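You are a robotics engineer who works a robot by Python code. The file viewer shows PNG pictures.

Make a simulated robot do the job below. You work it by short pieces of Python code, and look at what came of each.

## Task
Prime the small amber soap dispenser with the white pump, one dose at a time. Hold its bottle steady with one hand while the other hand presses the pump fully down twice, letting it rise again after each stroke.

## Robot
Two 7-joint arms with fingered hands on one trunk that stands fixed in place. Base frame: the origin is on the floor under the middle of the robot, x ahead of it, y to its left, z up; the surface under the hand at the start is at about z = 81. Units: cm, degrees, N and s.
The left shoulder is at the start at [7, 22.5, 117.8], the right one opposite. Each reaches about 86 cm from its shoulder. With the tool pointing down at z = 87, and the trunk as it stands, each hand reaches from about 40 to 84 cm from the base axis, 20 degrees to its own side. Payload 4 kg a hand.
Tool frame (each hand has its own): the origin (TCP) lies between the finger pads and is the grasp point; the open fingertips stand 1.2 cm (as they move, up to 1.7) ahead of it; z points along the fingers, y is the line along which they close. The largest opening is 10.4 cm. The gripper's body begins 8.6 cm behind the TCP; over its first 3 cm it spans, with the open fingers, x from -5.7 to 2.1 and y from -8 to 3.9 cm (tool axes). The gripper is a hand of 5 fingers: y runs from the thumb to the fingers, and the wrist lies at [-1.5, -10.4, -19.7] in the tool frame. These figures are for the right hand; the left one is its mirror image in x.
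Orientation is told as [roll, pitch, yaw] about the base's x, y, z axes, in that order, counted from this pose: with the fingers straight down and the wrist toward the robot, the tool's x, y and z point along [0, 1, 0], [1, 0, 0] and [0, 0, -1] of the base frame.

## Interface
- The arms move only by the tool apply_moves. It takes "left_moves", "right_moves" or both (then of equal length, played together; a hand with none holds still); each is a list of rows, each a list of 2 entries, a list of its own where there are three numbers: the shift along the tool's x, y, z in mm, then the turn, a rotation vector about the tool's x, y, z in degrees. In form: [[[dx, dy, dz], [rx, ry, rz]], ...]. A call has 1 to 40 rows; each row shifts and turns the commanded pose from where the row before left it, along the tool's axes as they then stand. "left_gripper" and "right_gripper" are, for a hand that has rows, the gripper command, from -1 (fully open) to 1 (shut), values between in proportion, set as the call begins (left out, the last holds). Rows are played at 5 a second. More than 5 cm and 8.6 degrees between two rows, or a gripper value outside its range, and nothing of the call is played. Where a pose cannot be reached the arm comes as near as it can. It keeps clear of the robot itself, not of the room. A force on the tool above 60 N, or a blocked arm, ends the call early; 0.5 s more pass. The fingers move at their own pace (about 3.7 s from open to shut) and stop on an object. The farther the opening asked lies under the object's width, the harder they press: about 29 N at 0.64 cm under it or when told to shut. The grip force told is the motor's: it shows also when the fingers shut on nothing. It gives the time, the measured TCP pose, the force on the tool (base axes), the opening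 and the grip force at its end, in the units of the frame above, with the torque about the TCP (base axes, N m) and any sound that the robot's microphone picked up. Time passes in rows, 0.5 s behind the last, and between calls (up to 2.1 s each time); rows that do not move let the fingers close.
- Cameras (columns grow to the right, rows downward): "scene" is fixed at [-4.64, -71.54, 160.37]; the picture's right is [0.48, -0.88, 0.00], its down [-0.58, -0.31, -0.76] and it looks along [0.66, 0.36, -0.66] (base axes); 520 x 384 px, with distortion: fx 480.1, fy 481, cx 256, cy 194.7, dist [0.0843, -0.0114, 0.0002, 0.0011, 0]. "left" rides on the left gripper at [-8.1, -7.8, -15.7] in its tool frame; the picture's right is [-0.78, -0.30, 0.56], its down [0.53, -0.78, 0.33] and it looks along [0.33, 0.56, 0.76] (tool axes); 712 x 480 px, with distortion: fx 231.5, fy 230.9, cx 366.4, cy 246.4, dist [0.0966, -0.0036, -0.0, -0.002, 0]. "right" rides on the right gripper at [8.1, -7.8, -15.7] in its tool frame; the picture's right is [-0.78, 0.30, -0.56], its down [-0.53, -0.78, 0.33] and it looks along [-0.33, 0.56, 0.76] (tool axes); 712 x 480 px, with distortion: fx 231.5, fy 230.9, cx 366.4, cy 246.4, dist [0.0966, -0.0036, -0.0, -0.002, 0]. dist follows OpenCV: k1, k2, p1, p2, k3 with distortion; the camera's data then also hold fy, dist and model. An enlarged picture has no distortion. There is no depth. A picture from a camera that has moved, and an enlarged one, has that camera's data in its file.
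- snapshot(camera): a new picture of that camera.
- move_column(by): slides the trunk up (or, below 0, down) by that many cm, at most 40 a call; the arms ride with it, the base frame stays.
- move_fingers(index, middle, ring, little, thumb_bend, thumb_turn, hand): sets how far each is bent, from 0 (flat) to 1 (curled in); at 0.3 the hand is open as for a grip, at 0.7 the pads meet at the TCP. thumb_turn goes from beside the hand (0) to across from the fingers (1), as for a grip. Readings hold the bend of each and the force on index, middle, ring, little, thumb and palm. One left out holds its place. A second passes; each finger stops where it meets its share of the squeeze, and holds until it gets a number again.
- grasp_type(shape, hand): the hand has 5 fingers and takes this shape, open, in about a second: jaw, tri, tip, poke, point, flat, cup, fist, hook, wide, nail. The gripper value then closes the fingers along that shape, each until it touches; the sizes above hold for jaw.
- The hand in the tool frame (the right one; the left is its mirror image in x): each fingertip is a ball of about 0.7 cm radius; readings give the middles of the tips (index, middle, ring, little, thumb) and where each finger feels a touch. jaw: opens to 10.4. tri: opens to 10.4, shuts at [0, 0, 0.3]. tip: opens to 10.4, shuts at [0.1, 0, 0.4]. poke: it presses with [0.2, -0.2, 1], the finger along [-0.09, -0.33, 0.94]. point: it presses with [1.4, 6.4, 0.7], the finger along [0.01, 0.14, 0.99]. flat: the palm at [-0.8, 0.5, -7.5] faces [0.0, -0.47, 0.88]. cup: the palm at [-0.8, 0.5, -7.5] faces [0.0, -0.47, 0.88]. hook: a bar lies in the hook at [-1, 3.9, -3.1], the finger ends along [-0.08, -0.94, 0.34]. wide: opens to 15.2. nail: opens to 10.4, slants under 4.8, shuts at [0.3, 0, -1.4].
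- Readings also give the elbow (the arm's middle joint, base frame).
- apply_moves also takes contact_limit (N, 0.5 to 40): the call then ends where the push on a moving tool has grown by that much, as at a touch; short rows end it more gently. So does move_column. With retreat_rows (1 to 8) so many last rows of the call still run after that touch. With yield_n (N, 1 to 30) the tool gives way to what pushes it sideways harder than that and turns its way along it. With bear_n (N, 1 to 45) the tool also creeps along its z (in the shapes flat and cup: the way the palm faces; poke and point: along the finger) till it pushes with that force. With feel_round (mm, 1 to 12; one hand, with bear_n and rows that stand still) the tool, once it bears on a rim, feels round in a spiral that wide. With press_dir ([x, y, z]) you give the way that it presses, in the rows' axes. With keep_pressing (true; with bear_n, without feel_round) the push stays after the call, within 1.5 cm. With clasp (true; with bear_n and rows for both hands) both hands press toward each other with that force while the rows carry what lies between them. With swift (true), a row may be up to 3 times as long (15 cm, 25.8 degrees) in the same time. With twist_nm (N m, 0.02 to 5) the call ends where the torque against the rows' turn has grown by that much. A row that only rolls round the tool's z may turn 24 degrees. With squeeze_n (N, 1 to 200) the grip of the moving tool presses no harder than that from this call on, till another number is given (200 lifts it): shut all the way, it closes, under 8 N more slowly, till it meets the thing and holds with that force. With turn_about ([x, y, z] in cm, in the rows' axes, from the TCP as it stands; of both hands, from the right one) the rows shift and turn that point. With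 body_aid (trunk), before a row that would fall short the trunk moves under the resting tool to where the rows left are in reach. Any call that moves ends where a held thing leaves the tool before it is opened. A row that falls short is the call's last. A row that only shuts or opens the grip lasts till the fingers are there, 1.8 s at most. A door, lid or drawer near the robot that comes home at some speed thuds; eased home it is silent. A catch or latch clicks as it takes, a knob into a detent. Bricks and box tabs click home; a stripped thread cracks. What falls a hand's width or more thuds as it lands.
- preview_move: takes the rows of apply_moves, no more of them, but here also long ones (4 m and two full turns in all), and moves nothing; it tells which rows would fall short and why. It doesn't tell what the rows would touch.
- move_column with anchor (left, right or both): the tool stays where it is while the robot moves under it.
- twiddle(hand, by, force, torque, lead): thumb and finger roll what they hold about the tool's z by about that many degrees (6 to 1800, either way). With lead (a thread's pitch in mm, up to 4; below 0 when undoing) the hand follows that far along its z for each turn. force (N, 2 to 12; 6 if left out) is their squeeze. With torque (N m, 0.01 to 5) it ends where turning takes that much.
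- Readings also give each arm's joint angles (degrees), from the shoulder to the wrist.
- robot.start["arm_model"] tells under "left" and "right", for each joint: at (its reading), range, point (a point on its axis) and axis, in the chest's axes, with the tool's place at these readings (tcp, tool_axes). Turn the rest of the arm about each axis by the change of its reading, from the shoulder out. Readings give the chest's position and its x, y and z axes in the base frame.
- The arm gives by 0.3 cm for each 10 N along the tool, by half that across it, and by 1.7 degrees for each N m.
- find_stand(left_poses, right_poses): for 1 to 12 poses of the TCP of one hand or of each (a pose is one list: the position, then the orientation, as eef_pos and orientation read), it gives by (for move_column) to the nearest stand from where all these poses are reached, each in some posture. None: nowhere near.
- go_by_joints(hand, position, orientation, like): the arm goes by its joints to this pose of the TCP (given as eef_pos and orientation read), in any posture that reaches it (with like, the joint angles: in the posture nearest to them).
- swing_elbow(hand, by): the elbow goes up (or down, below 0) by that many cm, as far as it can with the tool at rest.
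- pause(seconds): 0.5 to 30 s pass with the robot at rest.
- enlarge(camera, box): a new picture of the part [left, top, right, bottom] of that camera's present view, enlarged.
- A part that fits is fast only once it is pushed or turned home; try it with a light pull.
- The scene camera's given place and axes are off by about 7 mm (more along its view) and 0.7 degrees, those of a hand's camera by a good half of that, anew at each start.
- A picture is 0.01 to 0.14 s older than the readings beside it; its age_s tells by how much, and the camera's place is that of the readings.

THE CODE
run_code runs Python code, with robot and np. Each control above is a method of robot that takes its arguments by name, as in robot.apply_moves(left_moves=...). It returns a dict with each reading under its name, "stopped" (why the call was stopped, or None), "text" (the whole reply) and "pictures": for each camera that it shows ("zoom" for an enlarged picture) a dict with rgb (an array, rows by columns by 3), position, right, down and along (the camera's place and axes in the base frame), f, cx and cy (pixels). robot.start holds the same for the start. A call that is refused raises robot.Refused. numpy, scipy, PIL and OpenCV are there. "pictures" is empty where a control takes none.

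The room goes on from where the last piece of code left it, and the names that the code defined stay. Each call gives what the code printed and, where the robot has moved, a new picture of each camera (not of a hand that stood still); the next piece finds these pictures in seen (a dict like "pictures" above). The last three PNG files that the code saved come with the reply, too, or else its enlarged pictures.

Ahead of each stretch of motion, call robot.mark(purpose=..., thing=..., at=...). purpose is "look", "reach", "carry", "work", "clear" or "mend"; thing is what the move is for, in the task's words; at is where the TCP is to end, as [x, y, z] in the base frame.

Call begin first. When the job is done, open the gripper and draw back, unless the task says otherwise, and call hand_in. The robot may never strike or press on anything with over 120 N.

Request:
begin()

```text
The code runs in /workdir/runs/start0.
time_s: 0.0
left_eef_pos: [52.13, -6.02, 122.93]
left_orientation: [0.0, 0.1, 0.0]
left_wrist_force: [-0.4, 0.9, -0.3]
left_torque: [0.0, 0.01, 0.01]
left_width: 10.36
left_grasp_force: 0.0
left_shape: jaw
left_bend: [0.3, 0.3, 0.3, 0.3, 0.3, 0.97]
left_finger forces: [0.1, 0.1, 0.0, 0.1, 0.0, 0.0]
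left_fingertips: [[-0.64, 5.78, 0.31], [1.15, 5.91, 0.43], [2.7, 5.99, 0.01], [4.29, 5.71, -1.9], [0.01, -5.96, 0.22]]
left_joint angles: [101.7, 0.8, -57.7, 83.3, 58.0, -115.2, 67.8]
left_elbow: [39.23, 21.22, 125.58]
right_eef_pos: [36.69, -46.25, 119.26]
right_orientation: [0.0, 0.1, 0.0]
right_wrist_force: [0.2, -0.5, 0.3]
right_torque: [0.01, -0.04, 0.02]
right_width: 10.35
right_grasp_force: 0.0
right_shape: jaw
right_bend: [0.3, 0.3, 0.3, 0.3, 0.3, 0.97]
right_finger forces: [0.0, 0.1, 0.0, 0.1, 0.0, 0.0]
right_fingertips: [[0.54, 5.78, 0.28], [-1.06, 5.92, 0.39], [-2.86, 5.99, 0.02], [-4.26, 5.7, -1.94], [0.02, -5.91, 0.19]]
right_joint angles: [42.3, 125.9, -23.9, 114.4, 119.1, -62.5, 7.7]
right_elbow: [-4.09, -49.5, 132.8]
trunk travel left (down, up): [-67.3, 26.7]
chest position: [0.06, -0.06, 117.87]
chest axes: [[1.0, 0.0, -0.0001], [0.0, 1.0, 0.0002], [0.0001, -0.0002, 1.0]]
at 0 s; pictures: scene, right, left
```

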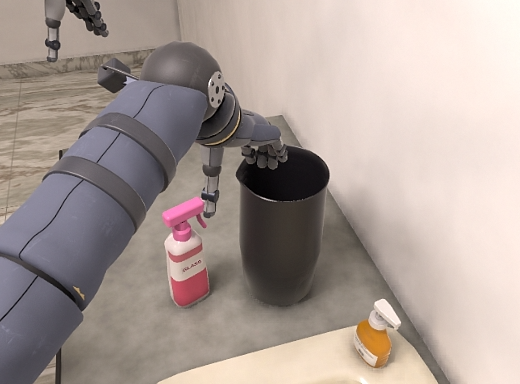

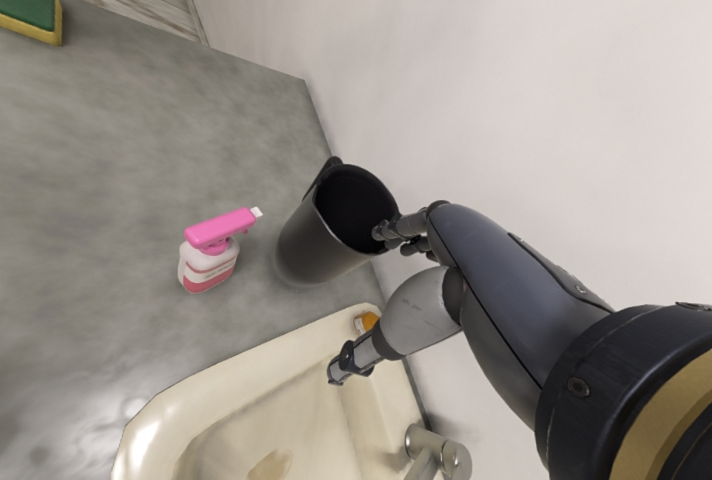

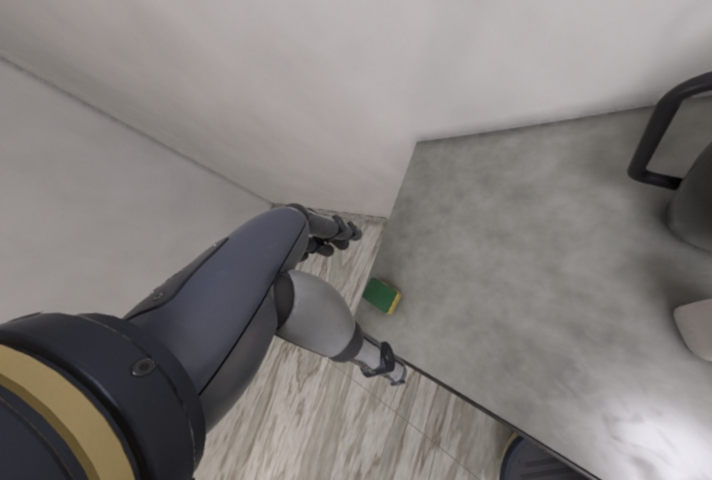

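```python
import json
print(robot.start.keys())
print(robot.start['arm_model'])
for k,p in robot.start['pictures'].items():
    print(k,{a:b for a,b in p.items() if a!='rgb'})
z=robot.enlarge(camera='scene',box=[330,285,430,380])
zs=z['pictures']['zoom']; print({a:b for a,b in zs.items() if a!='rgb'}, zs['rgb'].shape)
z2=robot.enlarge(camera='right',box=[320,280,420,360])
zr=z2['pictures']['zoom']; print({a:b for a,b in zr.items() if a!='rgb'}, zr['rgb'].shape)
```

```text
dict_keys(['stopped', 'text', 'time_s', 'left_eef_pos', 'left_orientation', 'left_wrist_force', 'left_torque', 'left_width', 'left_grasp_force', 'left_shape', 'left_bend', 'left_finger forces', 'left_fingertips', 'left_joint angles', 'left_elbow', 'right_eef_pos', 'right_orientation', 'right_wrist_force', 'right_torque', 'right_width', 'right_grasp_force', 'right_shape', 'right_bend', 'right_finger forces', 'right_fingertips', 'right_joint angles', 'right_elbow', 'trunk travel left (down, up)', 'chest position', 'chest axes', 'pictures', 'arm_model'])
{'left': {'at': [101.69, 0.82, -57.72, 83.33, 58.02, -115.17, 67.8], 'range': [[-66.0, 170.0], [-23.0, 147.0], [-147.0, 147.0], [2.0, 144.0], [-164.0, 164.0], [-115.0, 115.0], [-172.0, 172.0]], 'point': [[6.98, 15.52, 0.0], [6.98, 22.52, 0.0], [16.68, 22.67, 2.01], [39.1, 21.31, 7.75], [41.25, 13.22, 13.44], [41.62, -4.44, 24.94], [44.93, -4.44, 20.54]], 'axis': [[0.0, -1.0, 0.0002], [-0.2028, 0.0002, 0.9792], [-0.9791, -0.0143, -0.2028], [0.1789, -0.5341, -0.8263], [-0.0179, 0.8379, -0.5455], [-0.7396, -0.3783, -0.5567], [-0.6013, -0.0002, 0.799]], 'slides': [False, False, False, False, False, False, False], 'tcp': [52.06, -5.94, 5.21], 'tool_axes': [[-0.0004, 1.0, -0.0001], [1.0, 0.0004, -0.0006], [-0.0006, -0.0001, -1.0]]}, 'right': {'at': [42.29, 125.87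, -23.86, 114.4, 119.08, -62.51, 7.71], 'range': [[-66.0, 170.0], [-23.0, 147.0], [-147.0, 147.0], [2.0, 144.0], [-164.0, 164.0], [-115.0, 115.0], [-172.0, 172.0]], 'point': [[6.98, -15.48, 0.01], [6.98, -22.48, 0.01], [3.08, -30.5, 4.3], [-4.24, -49.69, 15.07], [5.51, -50.18, 17.76], [26.16, -47.67, 21.14], [29.47, -47.67, 16.75]], 'axis': [[0.0, -1.0, 0.0002], [-0.7397, -0.0001, -0.673], [-0.3943, -0.8103, 0.4336], [-0.1996, 0.536, 0.8203], [0.9798, 0.119, 0.1607], [0.107, -0.9909, 0.0811], [0.602, -0.0003, -0.7985]], 'slides': [False, False, False, False, False, False, False], 'tcp': [36.61, -46.18, 1.42], 'tool_axes': [[0.0001, 1.0, -0.0003], [1.0, -0.0001, 0.0003], [0.0003, -0.0003, -1.0]]}}
scene {'position': array([ -4.64, -71.54, 160.37]), 'right': array([ 0.4767, -0.8791,  0.    ]), 'down': array([-0.5761, -0.3124, -0.7553]), 'along': array([ 0.664 ,  0.3601, -0.6554]), 'f': 480.1, 'cx': 256.0, 'cy': 194.7, 'fy': 481.0, 'dist': array([ 0.0843, -0.0114,  0.0002,  0.0011,  0.    ]), 'model': 'radial', 'age_s': 0.113}
right {'position': array([ 28.96, -38.2 , 134.95]), 'right': array([ 0.2966, -0.7751,  0.5579]), 'down': array([-0.7769, -0.5356, -0.3311]), 'along': array([ 0.5554, -0.3353, -0.761 ]), 'f': 231.5, 'cx': 366.4, 'cy': 246.4, 'fy': 230.9, 'dist': array([ 0.0966, -0.0036, -0.    , -0.002 ,  0.    ]), 'model': 'radial', 'age_s': 0.034}
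left {'position': array([ 44.3 , -14.25, 138.53]), 'right': array([-0.2956, -0.7764, -0.5566]), 'down': array([-0.7788,  0.5334, -0.3302]), 'along': array([ 0.5532,  0.3358, -0.7623]), 'f': 231.5, 'cx': 366.4, 'cy': 246.4, 'fy': 230.9, 'dist': array([ 0.0966, -0.0036, -0.    , -0.002 ,  0.    ]), 'model': 'radial', 'age_s': 0.038}
{'position': array([ -4.64, -71.54, 160.37]), 'right': array([ 0.4767, -0.8791,  0.    ]), 'down': array([-0.5761, -0.3124, -0.7553]), 'along': array([ 0.664 ,  0.3601, -0.6554]), 'f': 1978.7, 'cx': -243.6, 'cy': -366.4, 'age_s': 0.113} (385, 520, 3)
{'position': array([ 28.96, -38.2 , 134.95]), 'right': array([ 0.2966, -0.7751,  0.5579]), 'down': array([-0.7769, -0.5356, -0.3311]), 'along': array([ 0.5554, -0.3353, -0.761 ]), 'f': 1427.8, 'cx': 333.5, 'cy': -206.3, 'age_s': 0.034} (481, 712, 3)
at 0 s; pictures: 002_zoom.png, 003_zoom.png
```

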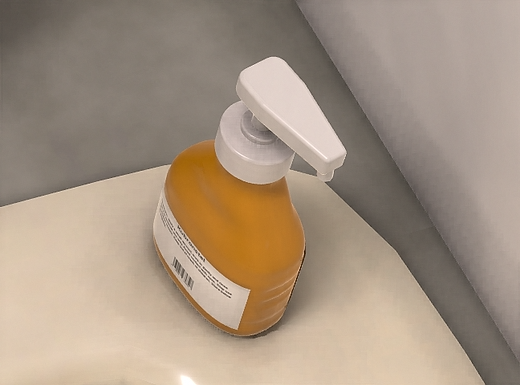

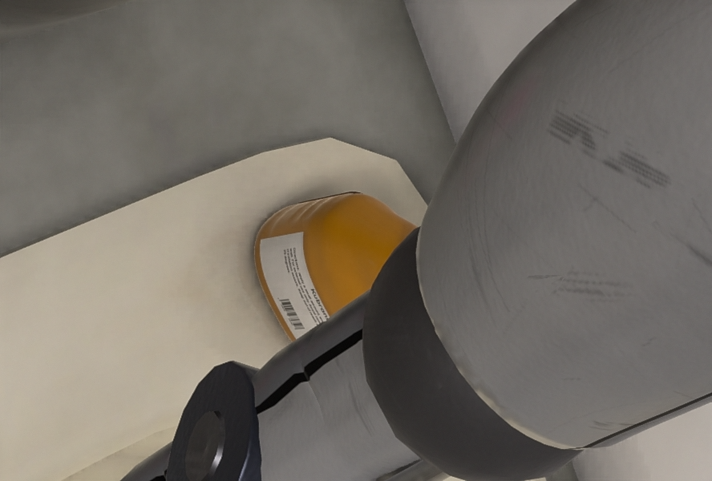

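```python
import cv2
from PIL import Image, ImageDraw
from scipy.spatial.transform import Rotation as Rot
def ray(p,u,v):
    fx=p['f']; fy=p.get('fy',fx)
    if 'dist' in p and p['dist'] is not None:
        K=np.array([[fx,0,p['cx']],[0,fy,p['cy']],[0,0,1]])
        x,y=cv2.undistortPoints(np.array([[[u,v]]],float),K,np.array(p['dist'],float))[0,0]
    else:
        x=(u-p['cx'])/fx; y=(v-p['cy'])/fy
    d=x*np.array(p['right'])+y*np.array(p['down'])+np.array(p['along'])
    return np.array(p['position'],float), d/np.linalg.norm(d)
def atz(p,u,v,z):
    o,d=ray(p,u,v); return o+d*(z-o[2])/d[2]
def tri(*obs):
    A=np.zeros((3,3));b=np.zeros(3);rs=[]
    for p,u,v in obs:
        o,d=ray(p,u,v); M=np.eye(3)-np.outer(d,d);A+=M;b+=M@o;rs.append((o,M))
    X=np.linalg.solve(A,b)
    return X.round(2),[round(float(np.linalg.norm(M@(X-o))),2) for o,M in rs]
def proj(p,X):
    X=np.atleast_2d(np.array(X,float))-np.array(p['position'])
    x=X@np.array(p['right']);y=X@np.array(p['down']);z=X@np.array(p['along'])
    x=x/z;y=y/z
    if 'dist' in p:
        k1,k2,p1,p2,k3=p['dist'];r2=x*x+y*y;s=1+k1*r2+k2*r2*r2
        x,y=x*s+2*p1*x*y+p2*(r2+2*x*x),y*s+p1*(r2+2*y*y)+2*p2*x*y
    return np.stack([p['cx']+p['f']*x,p['cy']+p.get('fy',p['f'])*y],1)
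S0=robot.start['pictures']['scene'];R0=robot.start['pictures']['right'];L0=robot.start['pictures']['left']
np.set_printoptions(precision=2,suppress=True)
print('barcode',tri((zs,183,274),(zr,291,313)))
print('sink corner',tri((zs,397,246),(zr,397,161)))
print('counter corner', tri((S0,282,115),(R0,305,80),(L0,417,141)))
for z in (81,83,85):
  print(z,'bottle base',atz(zs,245,335,z),atz(zs,155,265,z),atz(zr,255,245,z))
  print(' sink',atz(zr,331,138,z),atz(zr,397,161,z),atz(zs,397,246,z),atz(zs,315,176,z))
for n,im in (('s',S0),('r',R0),('l',L0)):
    Image.fromarray(im['rgb']).resize((im['rgb'].shape[1]*2,im['rgb'].shape[0]*2),Image.LANCZOS).save(n+'.png')
```

```text
barcode (array([ 43.33, -65.81,  86.03]), [0.02, 0.02])
sink corner (array([ 54.63, -73.48,  77.93]), [0.07, 0.07])
counter corner (array([107.31, -19.85,  83.61]), [1.01, 1.12, 0.51])
81 bottle base [ 45.01 -68.76  81.  ] [ 46.38 -64.16  81.  ] [ 46.63 -66.01  81.  ]
 sink [ 52.51 -67.88  81.  ] [ 53.18 -71.54  81.  ] [ 52.49 -73.43  81.  ] [ 54.32 -69.12  81.  ]
83 bottle base [ 43.76 -68.83  83.  ] [ 45.09 -64.35  83.  ] [ 45.97 -64.98  83.  ]
 sink [ 51.64 -66.78  83.  ] [ 52.28 -70.3   83.  ] [ 51.05 -73.38  83.  ] [ 52.83 -69.18  83.  ]
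85 bottle base [ 42.51 -68.9   85.  ] [ 43.81 -64.53  85.  ] [ 45.32 -63.94  85.  ]
 sink [ 50.77 -65.68  85.  ] [ 51.38 -69.07  85.  ] [ 49.61 -73.34  85.  ] [ 51.35 -69.24  85.  ]
at 0 s; pictures: s.png, r.png, l.png
```

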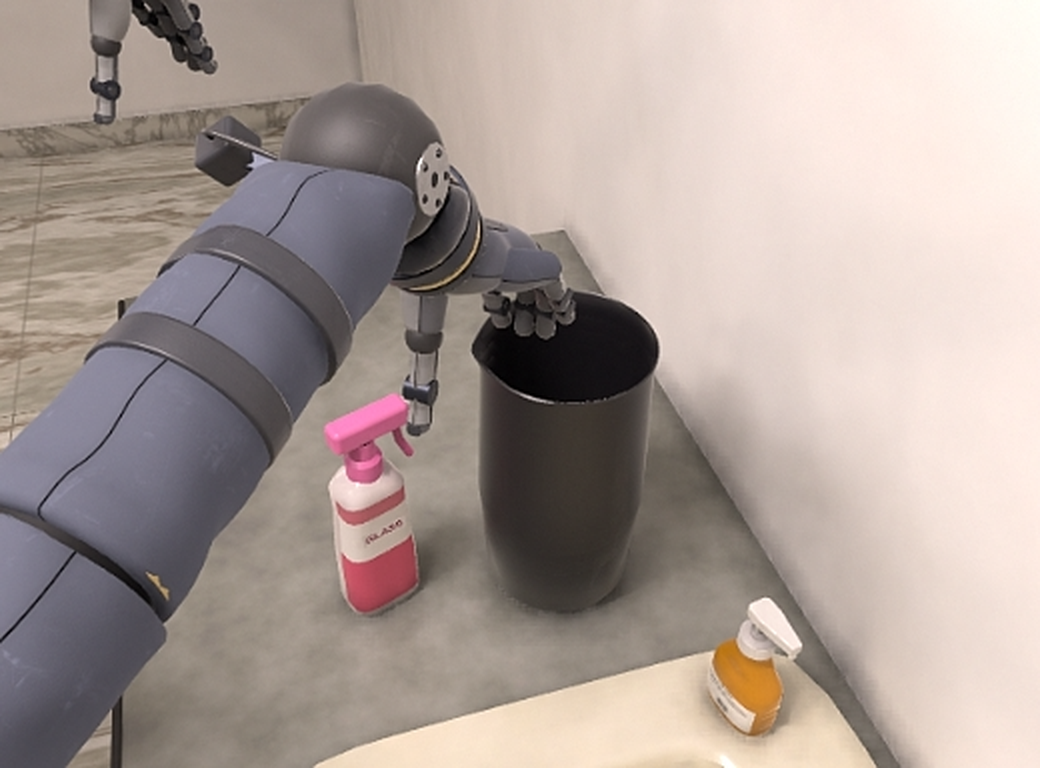

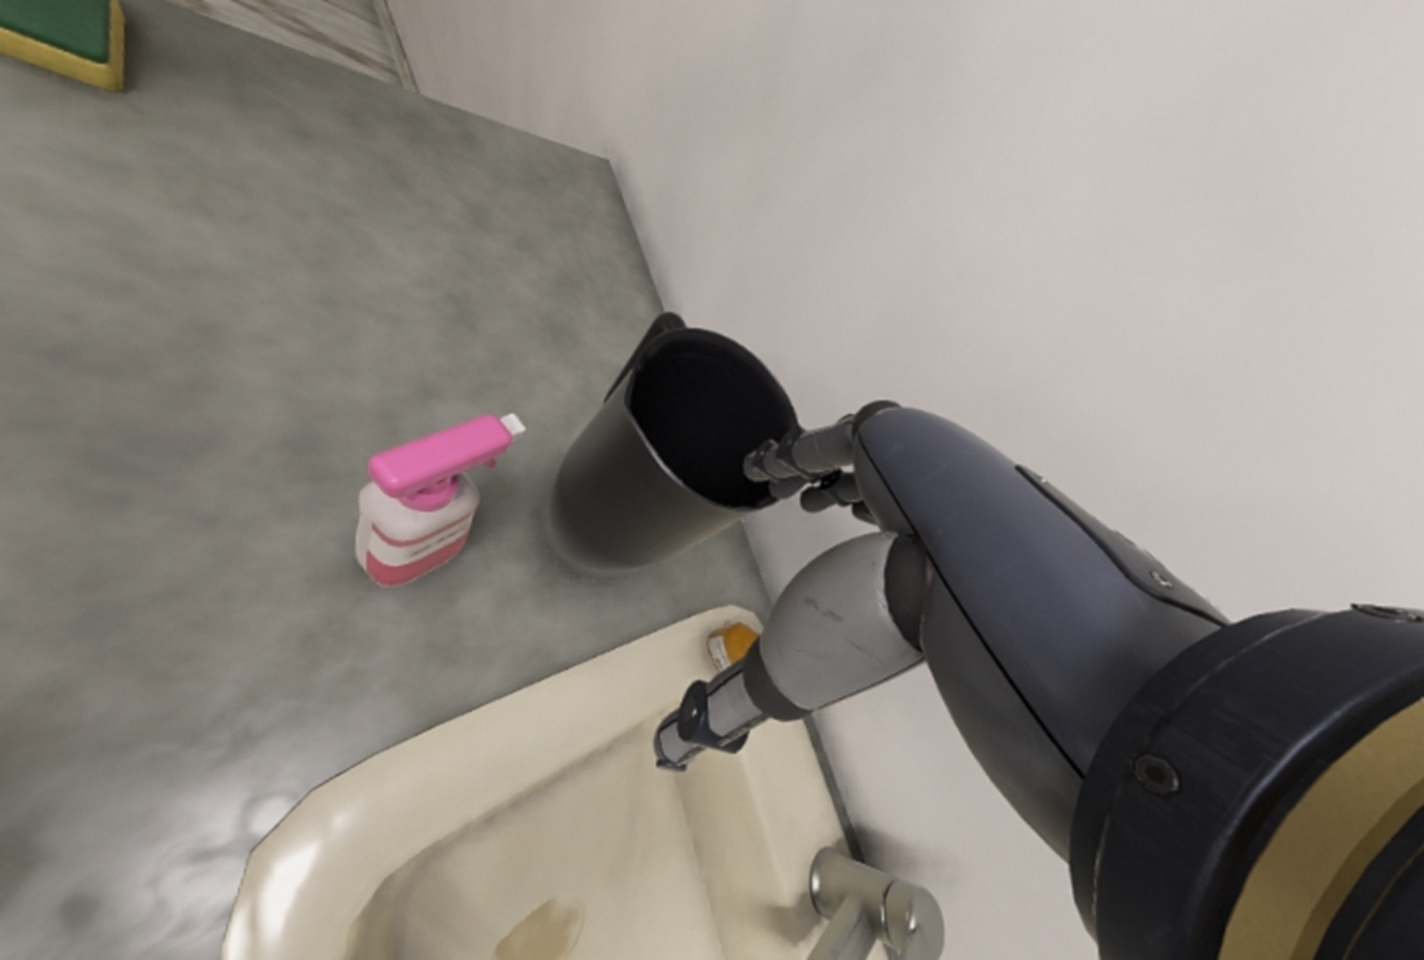

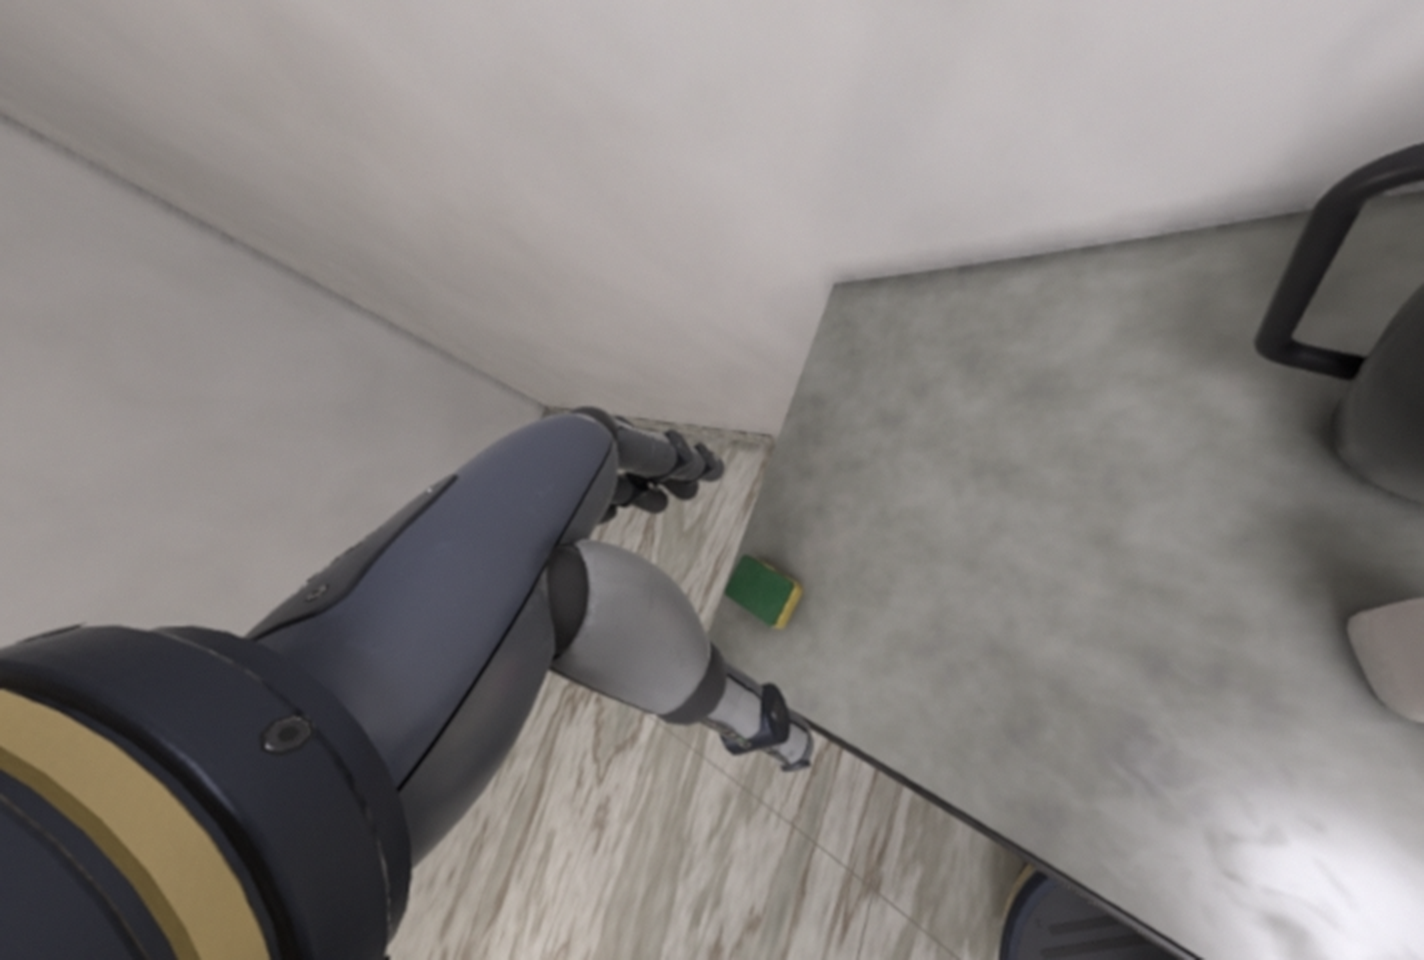

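```python
def ortho(p,z,xr=(-10,120),yr=(-100,40),s=6):
    xs=np.arange(xr[1],xr[0],-1/s);ys=np.arange(yr[1],yr[0],-1/s)
    X,Y=np.meshgrid(xs,ys,indexing='ij')
    P=np.stack([X.ravel(),Y.ravel(),np.full(X.size,z)],1)
    uv=proj(p,P); dep=(P-p['position'])@p['along']
    rr=np.linalg.norm(P-p['position'],axis=1)
    uv[dep<0.4*rr]=-1
    im=cv2.remap(np.ascontiguousarray(p['rgb']),uv[:,0].reshape(X.shape).astype('f'),uv[:,1].reshape(X.shape).astype('f'),cv2.INTER_LINEAR)
    im=Image.fromarray(im);d=ImageDraw.Draw(im)
    for x in range(int(np.ceil(xr[0]/10))*10,int(xr[1])+1,10):
        d.line([(0,(xr[1]-x)*s),(im.size[0],(xr[1]-x)*s)],fill=(0,255,255));d.text((2,(xr[1]-x)*s),str(x),fill=(255,0,0))
    for y in range(int(np.ceil(yr[0]/10))*10,int(yr[1])+1,10):
        d.line([((yr[1]-y)*s,0),((yr[1]-y)*s,im.size[1])],fill=(0,255,255));d.text(((yr[1]-y)*s+2,2),str(y),fill=(255,0,0))
    return im
ortho(S0,81).save('os.png');ortho(R0,81).save('or.png');ortho(L0,81).save('ol.png')
print('spout',tri((S0,236,173),(R0,313,201)))
print('spray top back',tri((S0,165,213),(R0,187,232)), 'front',tri((S0,201,198),(R0,250,211)))
```

```text
spout (array([ 46.85, -39.78, 112.3 ]), [0.26, 0.26])
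spray top back (array([ 38.05, -31.84, 107.53]), [0.06, 0.06]) front (array([ 43.74, -34.79, 107.47]), [0.09, 0.09])
at 0 s; pictures: os.png, or.png, ol.png
```

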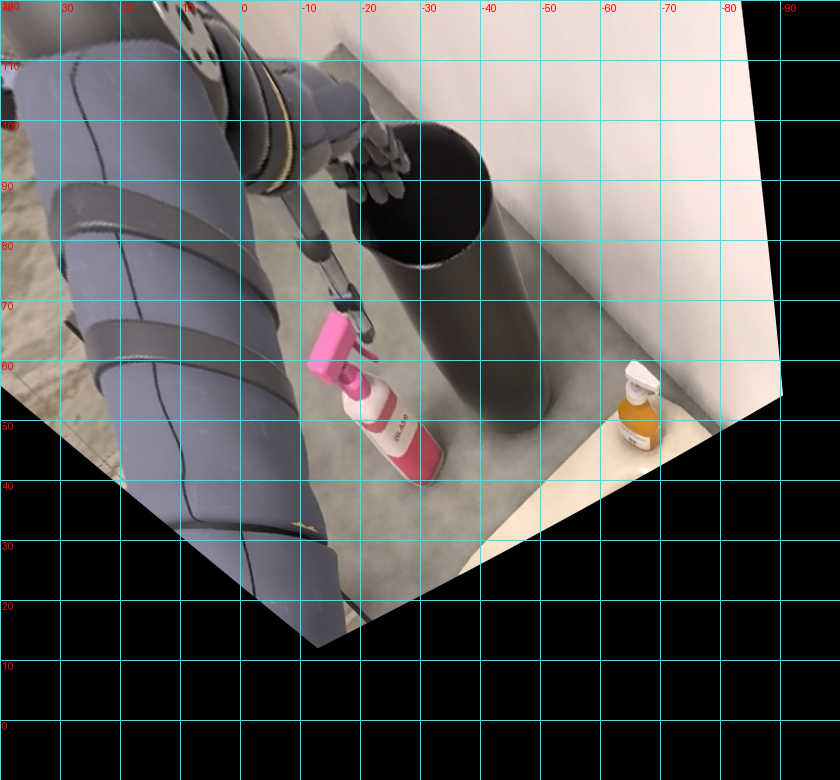

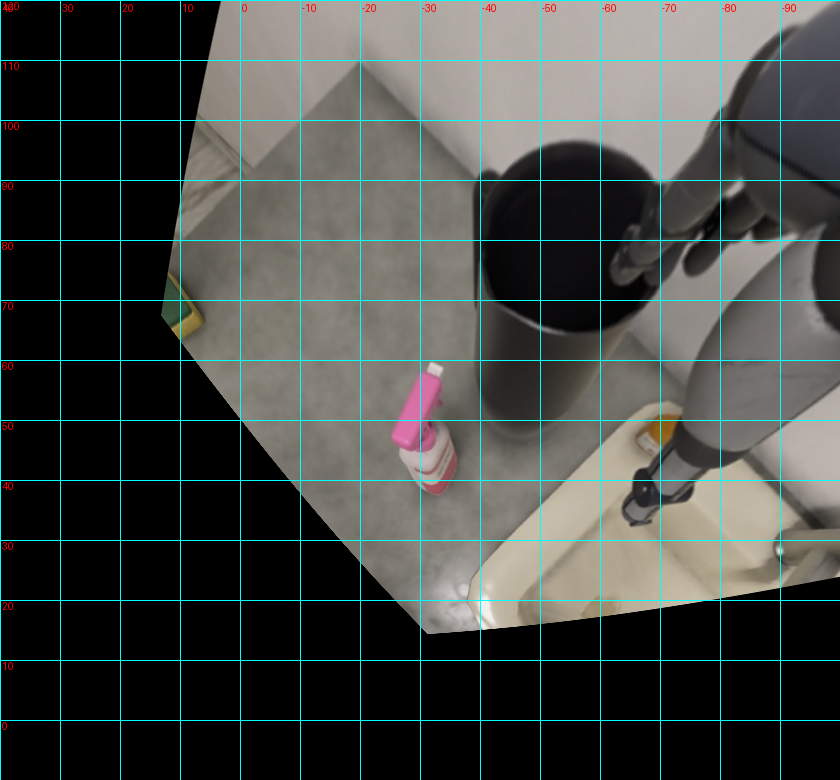

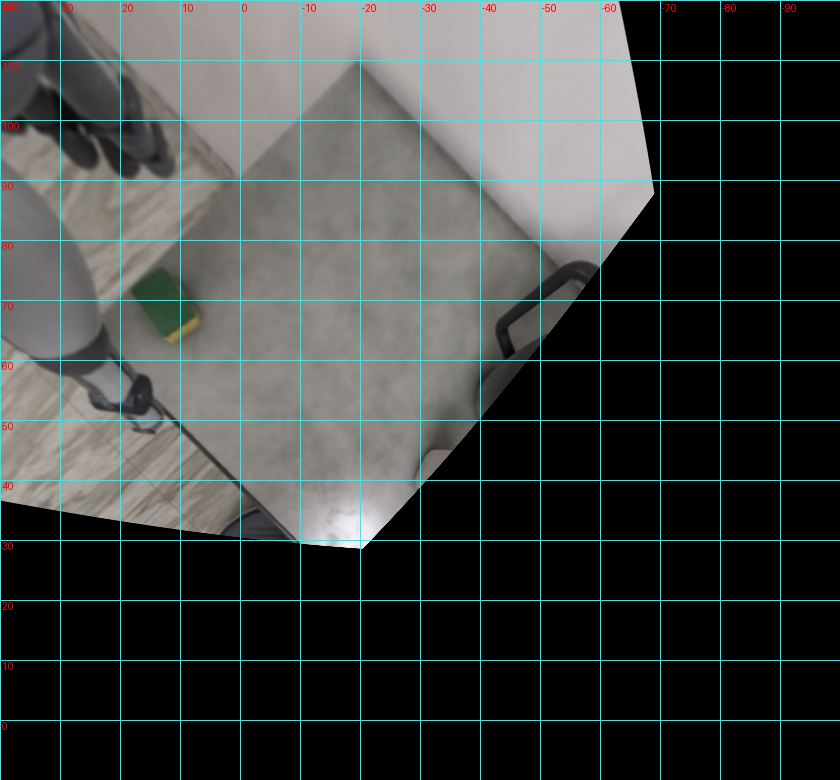

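```python
print('label TL',tri((zs,163,190),(zr,302,232)))
print('label BL',tri((zs,154,232),(zr,261,239)))
for z in (88,89,90): print(z,atz(zs,163,190,z),atz(zs,249,291,z))
for z in (84,85,86): print(z,atz(zs,154,232,z),atz(zs,239,330,z))
for z in (96,97,98,99): print(z,'head',atz(zs,238,72,z),atz(zs,276,56,z),atz(zs,346,151,z),atz(zs,328,163,z))
for z in (94,95,96): print(z,'collar',atz(zs,257,130,z),atz(zs,219,130,z))
z=robot.enlarge(camera='scene',box=[340,295,415,372]); zs2=z['pictures']['zoom']
Image.fromarray(zs2['rgb']).resize((zs2['rgb'].shape[1]*2,zs2['rgb'].shape[0]*2),Image.LANCZOS).save('a.png')
print({a:b for a,b in zs2.items() if a!='rgb'})
print(robot.find_stand(left_poses=[[45,-67,98,0,-60,-70]]))
```

```text
label TL (array([ 45.46, -63.95,  88.11]), [0.12, 0.12])
label BL (array([ 45.49, -64.01,  84.98]), [0.17, 0.17])
88 [ 45.39 -63.9   88.  ] [ 42.57 -68.55  88.  ]
89 [ 44.7  -64.01  89.  ] [ 41.92 -68.59  89.  ]
90 [ 44.01 -64.11  90.  ] [ 41.27 -68.63  90.  ]
84 [ 45.96 -63.85  84.  ] [ 43.24 -68.58  84.  ]
85 [ 45.3  -63.95  85.  ] [ 42.61 -68.62  85.  ]
86 [ 44.63 -64.05  86.  ] [ 41.98 -68.65  86.  ]
96 head [ 46.4  -65.52  96.  ] [ 47.87 -66.61  96.  ] [ 44.82 -70.3   96.  ] [ 43.97 -69.85  96.  ]
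97 head [ 45.61 -65.62  97.  ] [ 47.06 -66.69  97.  ] [ 44.06 -70.32  97.  ] [ 43.22 -69.87  97.  ]
98 head [ 44.82 -65.71  98.  ] [ 46.24 -66.76  98.  ] [ 43.29 -70.34  98.  ] [ 42.46 -69.9   98.  ]
99 head [ 44.02 -65.8   99.  ] [ 45.42 -66.84  99.  ] [ 42.52 -70.36  99.  ] [ 41.71 -69.92  99.  ]
94 collar [ 45.64 -66.88  94.  ] [ 44.92 -65.55  94.  ]
95 collar [ 44.88 -66.95  95.  ] [ 44.18 -65.64  95.  ]
96 collar [ 44.13 -67.02  96.  ] [ 43.43 -65.73  96.  ]
{'position': array([ -4.64, -71.54, 160.37]), 'right': array([ 0.48, -0.88,  0.  ]), 'down': array([-0.58, -0.31, -0.76]), 'along': array([ 0.66,  0.36, -0.66]), 'f': 2440.4, 'cx': -349.1, 'cy': -502.1, 'age_s': 0.113}
{'stopped': None, 'text': 'by: None', 'by': None, 'pictures': {}}
at 0 s; pictures: scene, a.png
```

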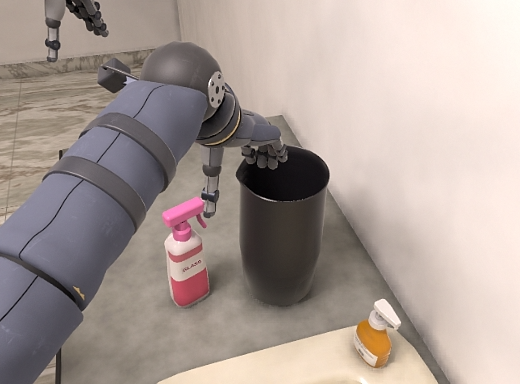

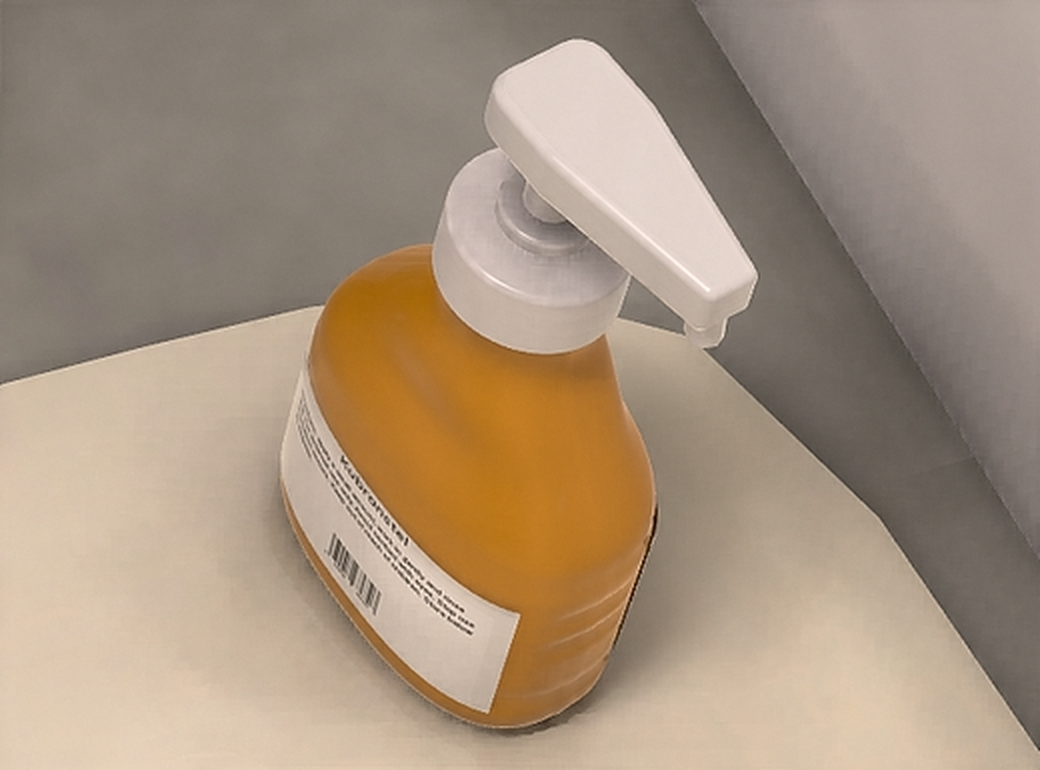

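```python
from scipy.optimize import least_squares
AM=robot.start['arm_model']
def fk(side,q,chest=np.array([0.06,-0.06,117.87])):
    m=AM[side];R=np.eye(3);t=np.zeros(3);pts=[]
    for i in range(7):
        p=np.array(m['point'][i]);a=np.array(m['axis'][i]);a=a/np.linalg.norm(a)
        pts.append(R@p+t+chest)
        Ri=Rot.from_rotvec(a*np.radians(q[i]-m['at'][i])).as_matrix()
        t=R@(p-Ri@p)+t;R=R@Ri
    return R@np.array(m['tcp'])+t+chest,R@np.array(m['tool_axes']).T,np.array(pts)
B0=np.array([[0,1,0],[1,0,0],[0,0,-1.]]).T
def ori2R(o): return Rot.from_euler('xyz',o,degrees=True).as_matrix()@B0
def R2ori(R): return Rot.from_matrix(R@B0.T).as_euler('xyz',degrees=True)
def sideR(psi,tilt):
    a=np.radians(psi);t=np.radians(tilt)
    f=np.array([np.cos(a),np.sin(a),0]);z=f*np.cos(t)-np.array([0,0,1])*np.sin(t)
    y=np.array([np.sin(a),-np.cos(a),0]);return np.stack([np.cross(y,z),y,z],1)
def ik(side,P,R,q0,dz=0,w=0.01):
    ch=np.array([0.06,-0.06,117.87+dz]);rg=np.array(AM[side]['range'])
    def f(q):
        p,r,_=fk(side,q,ch);return np.r_[p-P,Rot.from_matrix(r@R.T).as_rotvec()*30,w*(q-q0)]
    s=least_squares(f,np.clip(q0,rg[:,0]+1.1,rg[:,1]-1.1),bounds=(rg[:,0]+1,rg[:,1]-1))
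    return s.x,np.linalg.norm(s.fun[:6]),fk(side,s.x,ch)[2]
print('jug rim',[atz(S0,u,v,112) for u,v in [(329,175),(285,201),(290,147),(241,182)]])
print('jug rim',[atz(R0,u,v,112) for u,v in [(345,164),(398,212),(365,254),(340,240),(318,185)]])
print('spray base',[atz(S0,u,v,81) for u,v in [(181,307),(209,293),(173,298)]],[atz(R0,u,v,81) for u,v in [(192,293),(229,277),(179,277)]], atz(L0,675,310,81))
print('tap',atz(R0,412,441,83.7))
Rg=sideR(-32,35);Pg=np.array([45.2,-67,88.2]);print(R2ori(Rg))
qr=np.array(AM['right']['at']);ql=np.array(AM['left']['at'])
for dz in (0,12):
    q,e,pts=ik('right',Pg,Rg,qr,dz);print(dz,q,e,pts[3],pts[5])
    for P,psi in (([28,-28,85.5],60),([33,-20,85.5],60),([40,-15,85.5],60),([48,-12,85.5],50)):
        q2,e,pts=ik('right',np.array(P),sideR(psi,35),q,dz);print('  ',P,q2,round(e,2),pts[3],pts[5])
        for yaw in (-60,-90):
            RL=ori2R([0,-19,yaw])
            q3,e,pts=ik('left',np.array(P)+[0,0,10],RL,ql,dz);print('       L',yaw,q3,round(e,2),pts[3],pts[5])
print(ori2R([0,-19,0])@np.array([0.09,-0.33,0.94]))
```

```text
jug rim [array([ 54.21, -52.99, 112.  ]), array([ 45.18, -49.51, 112.  ]), array([ 58.24, -44.14, 112.  ]), array([ 45.93, -41.41, 112.  ])]
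jug rim [array([ 55.44, -40.71, 112.  ]), array([ 54.63, -51.24, 112.  ]), array([ 44.59, -48.51, 112.  ]), array([ 44.25, -44.74, 112.  ]), array([ 49.27, -39.2 , 112.  ])]
spray base [array([ 38.96, -31.01,  81.  ]), array([ 44.43, -34.04,  81.  ]), array([ 39.98, -28.33,  81.  ])] [array([ 37.57, -33.12,  81.  ]), array([ 42.7 , -36.28,  81.  ]), array([ 39.15, -29.9 ,  81.  ])] [ 44.81 -31.6   81.  ]
tap [ 28.64 -88.64  83.7 ]
[  55.    0. -122.]
0 [-10.3   73.33 -10.12 100.18   5.24 -80.62 171.  ] 0.0816645727996555 [  7.23 -54.06 107.9 ] [ 36.38 -49.14  98.34]
   [28, -28, 85.5] [-65.    21.78  26.48 132.3  -76.89  21.51 171.  ] 2.58 [-19.68 -35.62 103.45] [  9.46 -38.49  93.07]
       L -60 [ 73.37 -12.75 -95.06 112.42  22.51 -72.7   71.34] 0.02 [ 37.42  13.23 108.63] [ 21.15 -13.14 110.77]
       L -90 [ 67.9   -4.49 -86.72 106.58  49.26 -48.12  24.86] 0.03 [ 37.43  17.89 105.67] [ 29.48 -11.71 110.77]
   [33, -20, 85.5] [-32.86  77.3  -32.64 141.77 -49.11 -44.57 164.92] 0.03 [  3.95 -54.5  110.  ] [ 15.47 -29.49  95.61]
       L -60 [ 69.74   4.77 -90.09 122.52  24.12 -68.65  61.86] 0.03 [ 38.05  23.21 106.43] [ 26.15  -5.15 110.77]
       L -90 [ 62.81  10.16 -78.55 113.25  59.28 -50.03   9.14] 0.04 [ 36.43  26.36 103.23] [ 34.48  -3.71 110.77]
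   [40, -15, 85.5] [ -8.15  60.06 -41.43 137.15 -23.2  -45.74 136.59] 0.01 [  6.03 -50.48 100.24] [ 22.45 -24.52  95.59]
       L -60 [ 66.83  17.07 -82.78 120.51  32.22 -59.08  47.57] 0.03 [ 36.68  30.25 105.47] [ 33.15  -0.15 110.77]
       L -90 [ 54.42  15.08 -63.68 107.61  71.12 -57.77 -12.85] 0.04 [33.86 29.32 99.79] [ 41.48   1.28 110.78]
   [48, -12, 85.5] [  8.99  43.94 -48.58 128.18 -18.31 -60.52 130.92] 0.01 [ 12.23 -44.37  93.6 ] [ 29.07 -18.34  95.59]
       L -60 [ 65.81  21.94 -76.39 110.09  44.64 -50.39  30.58] 0.03 [ 35.83  32.99 105.47] [ 41.14   2.85 110.77]
       L -90 [ 51.14  11.79 -50.36  93.7   77.42 -67.07 -30.81] 0.04 [33.25 27.7  98.4 ] [ 49.48   4.28 110.78]
12 [ -5.75  48.83  -7.06  82.88 163.    68.71 -15.53] 0.05140710856460512 [  6.82 -47.23 107.89] [ 36.29 -49.14  98.24]
   [28, -28, 85.5] [-34.43  74.49 -43.94 115.56  92.97  43.29  22.77] 0.05 [  2.49 -53.97 120.69] [ 10.46 -37.47  95.61]
       L -60 [  61.01  -10.49 -107.61  103.48    6.27  -62.87   74.98] 0.03 [ 34.84  14.58 113.79] [ 21.16 -13.15 110.78]
       L -90 [  61.68   -3.4  -100.79   97.77   37.55  -33.02   28.28] 0.03 [ 35.77  18.54 113.98] [ 29.48 -11.71 110.77]
   [33, -20, 85.5] [-30.42  56.6  -35.08 118.99 114.19  30.08 -10.27] 0.04 [ -1.23 -49.46 112.56] [ 15.47 -29.49  95.61]
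       L -60 [  58.7     7.06 -101.77  113.13    6.61  -57.     65.33] 0.04 [ 35.03  24.57 112.39] [ 26.16  -5.15 110.78]
       L -90 [ 63.86  11.28 -98.96 104.31  49.64 -28.37  14.26] 0.05 [ 36.31  26.98 115.17] [ 34.47  -3.72 110.78]
   [40, -15, 85.5] [-14.14  47.02 -40.96 115.33 137.19  30.47 -34.46] 0.01 [  2.78 -45.8  106.77] [ 22.45 -24.51  95.59]
       L -60 [ 56.97  18.18 -93.23 111.24  15.58 -46.14  51.3 ] 0.03 [ 33.8   30.86 112.35] [ 33.16  -0.15 110.78]
       L -90 [ 47.53  17.35 -73.86  98.81  70.55 -43.4  -24.54] 0.06 [ 31.08  30.47 108.63] [ 41.47   1.27 110.79]
   [48, -12, 85.5] [ -0.75  35.01 -45.65 107.78 144.77  42.5  -41.15] 0.01 [  8.08 -40.31 102.02] [ 29.06 -18.32  95.59]
       L -60 [ 59.17  21.91 -88.13 101.21  30.94 -35.41  35.87] 0.03 [ 34.01  32.92 113.86] [ 41.15   2.85 110.77]
       L -90 [ 42.01  12.22 -55.01  84.85  77.36 -57.37 -45.22] 0.05 [ 29.72  27.85 106.42] [ 49.48   4.28 110.79]
[-0.01  0.09 -1.  ]
at 0 s; pictures: none, as the robot has not moved
```

```python
def ik_elb(side,P,R,q0,dz,sw):
    ch=np.array([0.06,-0.06,117.87+dz])
    def f(q):
        p,r,pts=fk(side,q,ch)
        S,E,W=pts[1],pts[3],pts[5];n=(W-S)/np.linalg.norm(W-S)
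        d=np.array([0,0,-1.]);d=d-n*(d@n);d/=np.linalg.norm(d);o=np.cross(d,n)*(1 if side=='right' else -1)
        a=np.degrees(np.arctan2((E-S)@o,(E-S)@d))
        return np.r_[p-P,Rot.from_matrix(r@R.T).as_rotvec()*30,0.3*(a-sw)]
    s=least_squares(f,q0);return s.x,np.linalg.norm(s.fun),fk(side,s.x,ch)[2]
np.set_printoptions(precision=1,suppress=True,linewidth=200)
for dz in (0,12,22):
  for nm,P,psi in (('grasp',Pg,-32),('mid',[29,-42,90],15),('place',[38,-17,85.5],60)):
    for sw in (0,15,30,50):
        q,e,pts=ik_elb('right',np.array(P),sideR(psi,35),np.array([-5,45,-10,90,150,50,-15.]),dz,sw)
        print(dz,nm,sw,q,round(e,2),'E',pts[3])
def rows_between(P0,R0_,poses):
    rows=[];P=np.array(P0,float);R=R0_
    for Pn,Rn in poses:
        rows.append([(R.T@(np.array(Pn)-P)*10).tolist(),np.degrees(Rot.from_matrix(R.T@Rn).as_rotvec()).tolist()]);P=np.array(Pn,float);R=Rn
    return rows
def lin(P0,Ra,P1,Rb,n):
    rv=Rot.from_matrix(Ra.T@Rb).as_rotvec()
    return [(np.array(P0)+(np.array(P1)-np.array(P0))*s,Ra@Rot.from_rotvec(rv*s).as_matrix()) for s in np.arange(1,n+1)/n]
Pr0=np.array(robot.start['right_eef_pos']);Rr0=ori2R(robot.start['right_orientation'])
Pl0=np.array(robot.start['left_eef_pos']);Rl0=ori2R(robot.start['left_orientation'])
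Ppre=Pg-Rg[:,2]*9
r=robot.preview_move(right_moves=rows_between(Pr0,Rr0,lin(Pr0,Rr0,Ppre,Rg,20)+lin(Ppre,Rg,Pg,Rg,4)))
print(r)
```

```text
0 grasp 0 [ 11.6  10.3  41.2 100.2 147.2  61.5 -79.6] 0.0 E [ 15.  -29.8  86.6]
0 grasp 15 [  4.7  19.3  32.9 100.2 151.6  67.5 -68.3] 0.0 E [ 11.2 -34.5  87.3]
0 grasp 30 [ -1.3  29.   25.3 100.2 157.   72.7 -57. ] 0.0 E [  8.2 -39.3  89.4]
0 grasp 50 [ -7.7  42.9  15.7 100.2 165.4  77.8 -41.6] 0.0 E [  5.8 -45.4  94.1]
0 mid 0 [  -6.6  -29.1   76.7  145.9  226.3   72.4 -159.8] 0.0 E [ 4.1 -8.2 88.2]
0 mid 15 [ -21.3  -24.5   64.4  145.9  225.1   61.8 -148.7] 0.0 E [ -3.3 -10.5  88.9]
0 mid 30 [ -34.1  -17.3   54.2  145.9  221.3   51.7 -135.9] 0.0 E [ -9.9 -14.3  90.7]
0 mid 50 [ -48.3   -5.1   43.8  145.9  210.    40.2 -113.8] 0.0 E [-16.6 -21.   94.9]
0 place 0 [ -32.1   -9.    13.9  138.8  217.8   54.  -154.4] 0.0 E [ -8.7 -17.9  89.2]
0 place 15 [ -34.7    4.4    7.5  138.8  212.    45.7 -139. ] 0.0 E [-10.  -25.4  89.7]
0 place 30 [ -35.8   18.     1.4  138.8  202.2   39.1 -120. ] 0.0 E [ -9.7 -32.8  91.3]
0 place 50 [-34.7  36.1  -7.5 138.8 182.6  34.8 -88.6] 0.0 E [ -6.6 -41.8  94.7]
12 grasp 0 [  8.5   7.6  41.7  83.  137.2  44.4 -63.2] 0.0 E [ 13.3 -28.2  97.9]
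12 grasp 15 [  2.6  15.4  31.3  83.  141.2  51.1 -52.8] 0.0 E [ 10.2 -32.3  98.4]
12 grasp 30 [ -1.9  24.   21.3  83.  146.2  57.2 -42.6] 0.0 E [  7.9 -36.6 100. ]
12 grasp 50 [ -5.6  36.4   7.8  83.  154.2  64.  -29.1] 0.0 E [  6.4 -42.3 103.4]
12 mid 0 [  -7.8  -33.6   76.   125.4  235.8   56.4 -181.3] 0.0 E [  3.6  -5.9 101.5]
12 mid 15 [ -21.9  -28.8   61.1  125.4  235.6   45.1 -171.4] 0.0 E [ -3.2  -8.2 101.9]
12 mid 30 [ -33.6  -21.3   48.5  125.4  231.9   34.  -158.7] 0.0 E [ -9.2 -11.9 103.1]
12 mid 50 [ -45.4   -8.5   35.2  125.4  214.3   21.1 -129.7] 0.0 E [-15.2 -18.8 105.7]
12 place 0 [-32.4  -9.   13.9 116.7  53.5 -38.1   3.3] 0.0 E [ -8.8 -17.8 101.3]
12 place 15 [ -34.5    3.2    5.3  116.7  227.9   27.9 -161.4] 0.0 E [-10.  -24.6 101.6]
12 place 30 [ -34.7   15.6   -3.2  116.7  211.9   19.2 -136.1] 0.0 E [ -9.4 -31.3 102.6]
12 place 50 [ -31.8   31.8  -15.7  116.7  345.1  -16.3 -257.2] 0.0 E [ -6.2 -39.5 104.8]
22 grasp 0 [ 10.8   9.6  41.4  60.2 117.   32.3 -37.8] 0.0 E [ 14.6 -29.4 108.4]
22 grasp 15 [  6.5  15.6  29.2  60.2 124.4  38.9 -31. ] 0.0 E [ 12.3 -32.4 108.8]
22 grasp 30 [  3.5  22.3  17.   60.2 131.9  45.  -23.9] 0.0 E [ 10.8 -35.6 109.7]
22 grasp 50 [  1.8  31.9   0.3  60.2 142.4  52.  -13.8] 0.0 E [  9.9 -40.  111.9]
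22 mid 0 [ -6.8 -30.2  76.6 104.9  67.4 -48.3 -20.2] 0.0 E [  4.   -7.6 110.5]
22 mid 15 [-19.  -26.   61.2 104.9  71.5 -36.8 -13.9] 0.0 E [ -2.   -9.7 110.8]
22 mid 30 [-29.2 -19.3  47.7 104.9  74.1 -25.1  -6.9] 0.0 E [ -7.2 -13.1 111.6]
22 mid 50 [-39.3  -7.5  32.5 104.9  69.2  -9.5  10.3] 0.0 E [-12.5 -19.3 113.4]
22 place 0 [-26.9  -7.6  14.7  94.4  75.7 -30.8 -23.5] 0.0 E [ -6.1 -18.7 109.8]
22 place 15 [-28.6   2.9   4.   94.4  80.7 -19.7 -18. ] 0.0 E [ -7.  -24.3 110. ]
22 place 30 [-28.4  13.5  -6.6  94.4  84.8  -8.5 -12.2] 0.0 E [ -6.5 -30.1 110.7]
22 place 50 [ -24.7   27.3  -22.    94.4  274.9   -6.6 -189.1] 0.0 E [ -3.6 -37.  112.1]
{'stopped': None, 'text': 'right hand would fall short: row 21, 22, 23, 24 (row 21: joint 3, 7 at its end (1 is at the shoulder); short by 2.3 cm and 0.0 degrees; another posture of the arm reaches the last pose; with body_aid the robot looks for a place from which the rows are in reach)\nright fingertips at the last pose, as now bent (base frame): [[42.7, -72.2, 88.5], [41.9, -71.8, 87.0], [40.8, -71.1, 85.9], [38.8, -69.6, 85.7], [48.5, -62.0, 88.1]]', 'right hand would fall short': 'row 21, 22, 23, 24 (row 21: joint 3, 7 at its end (1 is at the shoulder); short by 2.3 cm and 0.0 degrees; another posture of the arm reaches the last pose; with body_aid the robot looks for a place from which the rows are in reach)', 'right fingertips at the last pose, as now bent (base frame)': [[42.7, -72.2, 88.5], [41.9, -71.8, 87.0], [40.8, -71.1, 85.9], [38.8, -69.6, 85.7], [48.5, -62.0, 88.1]], 'pictures': {}}
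at 0 s; pictures: scene
```

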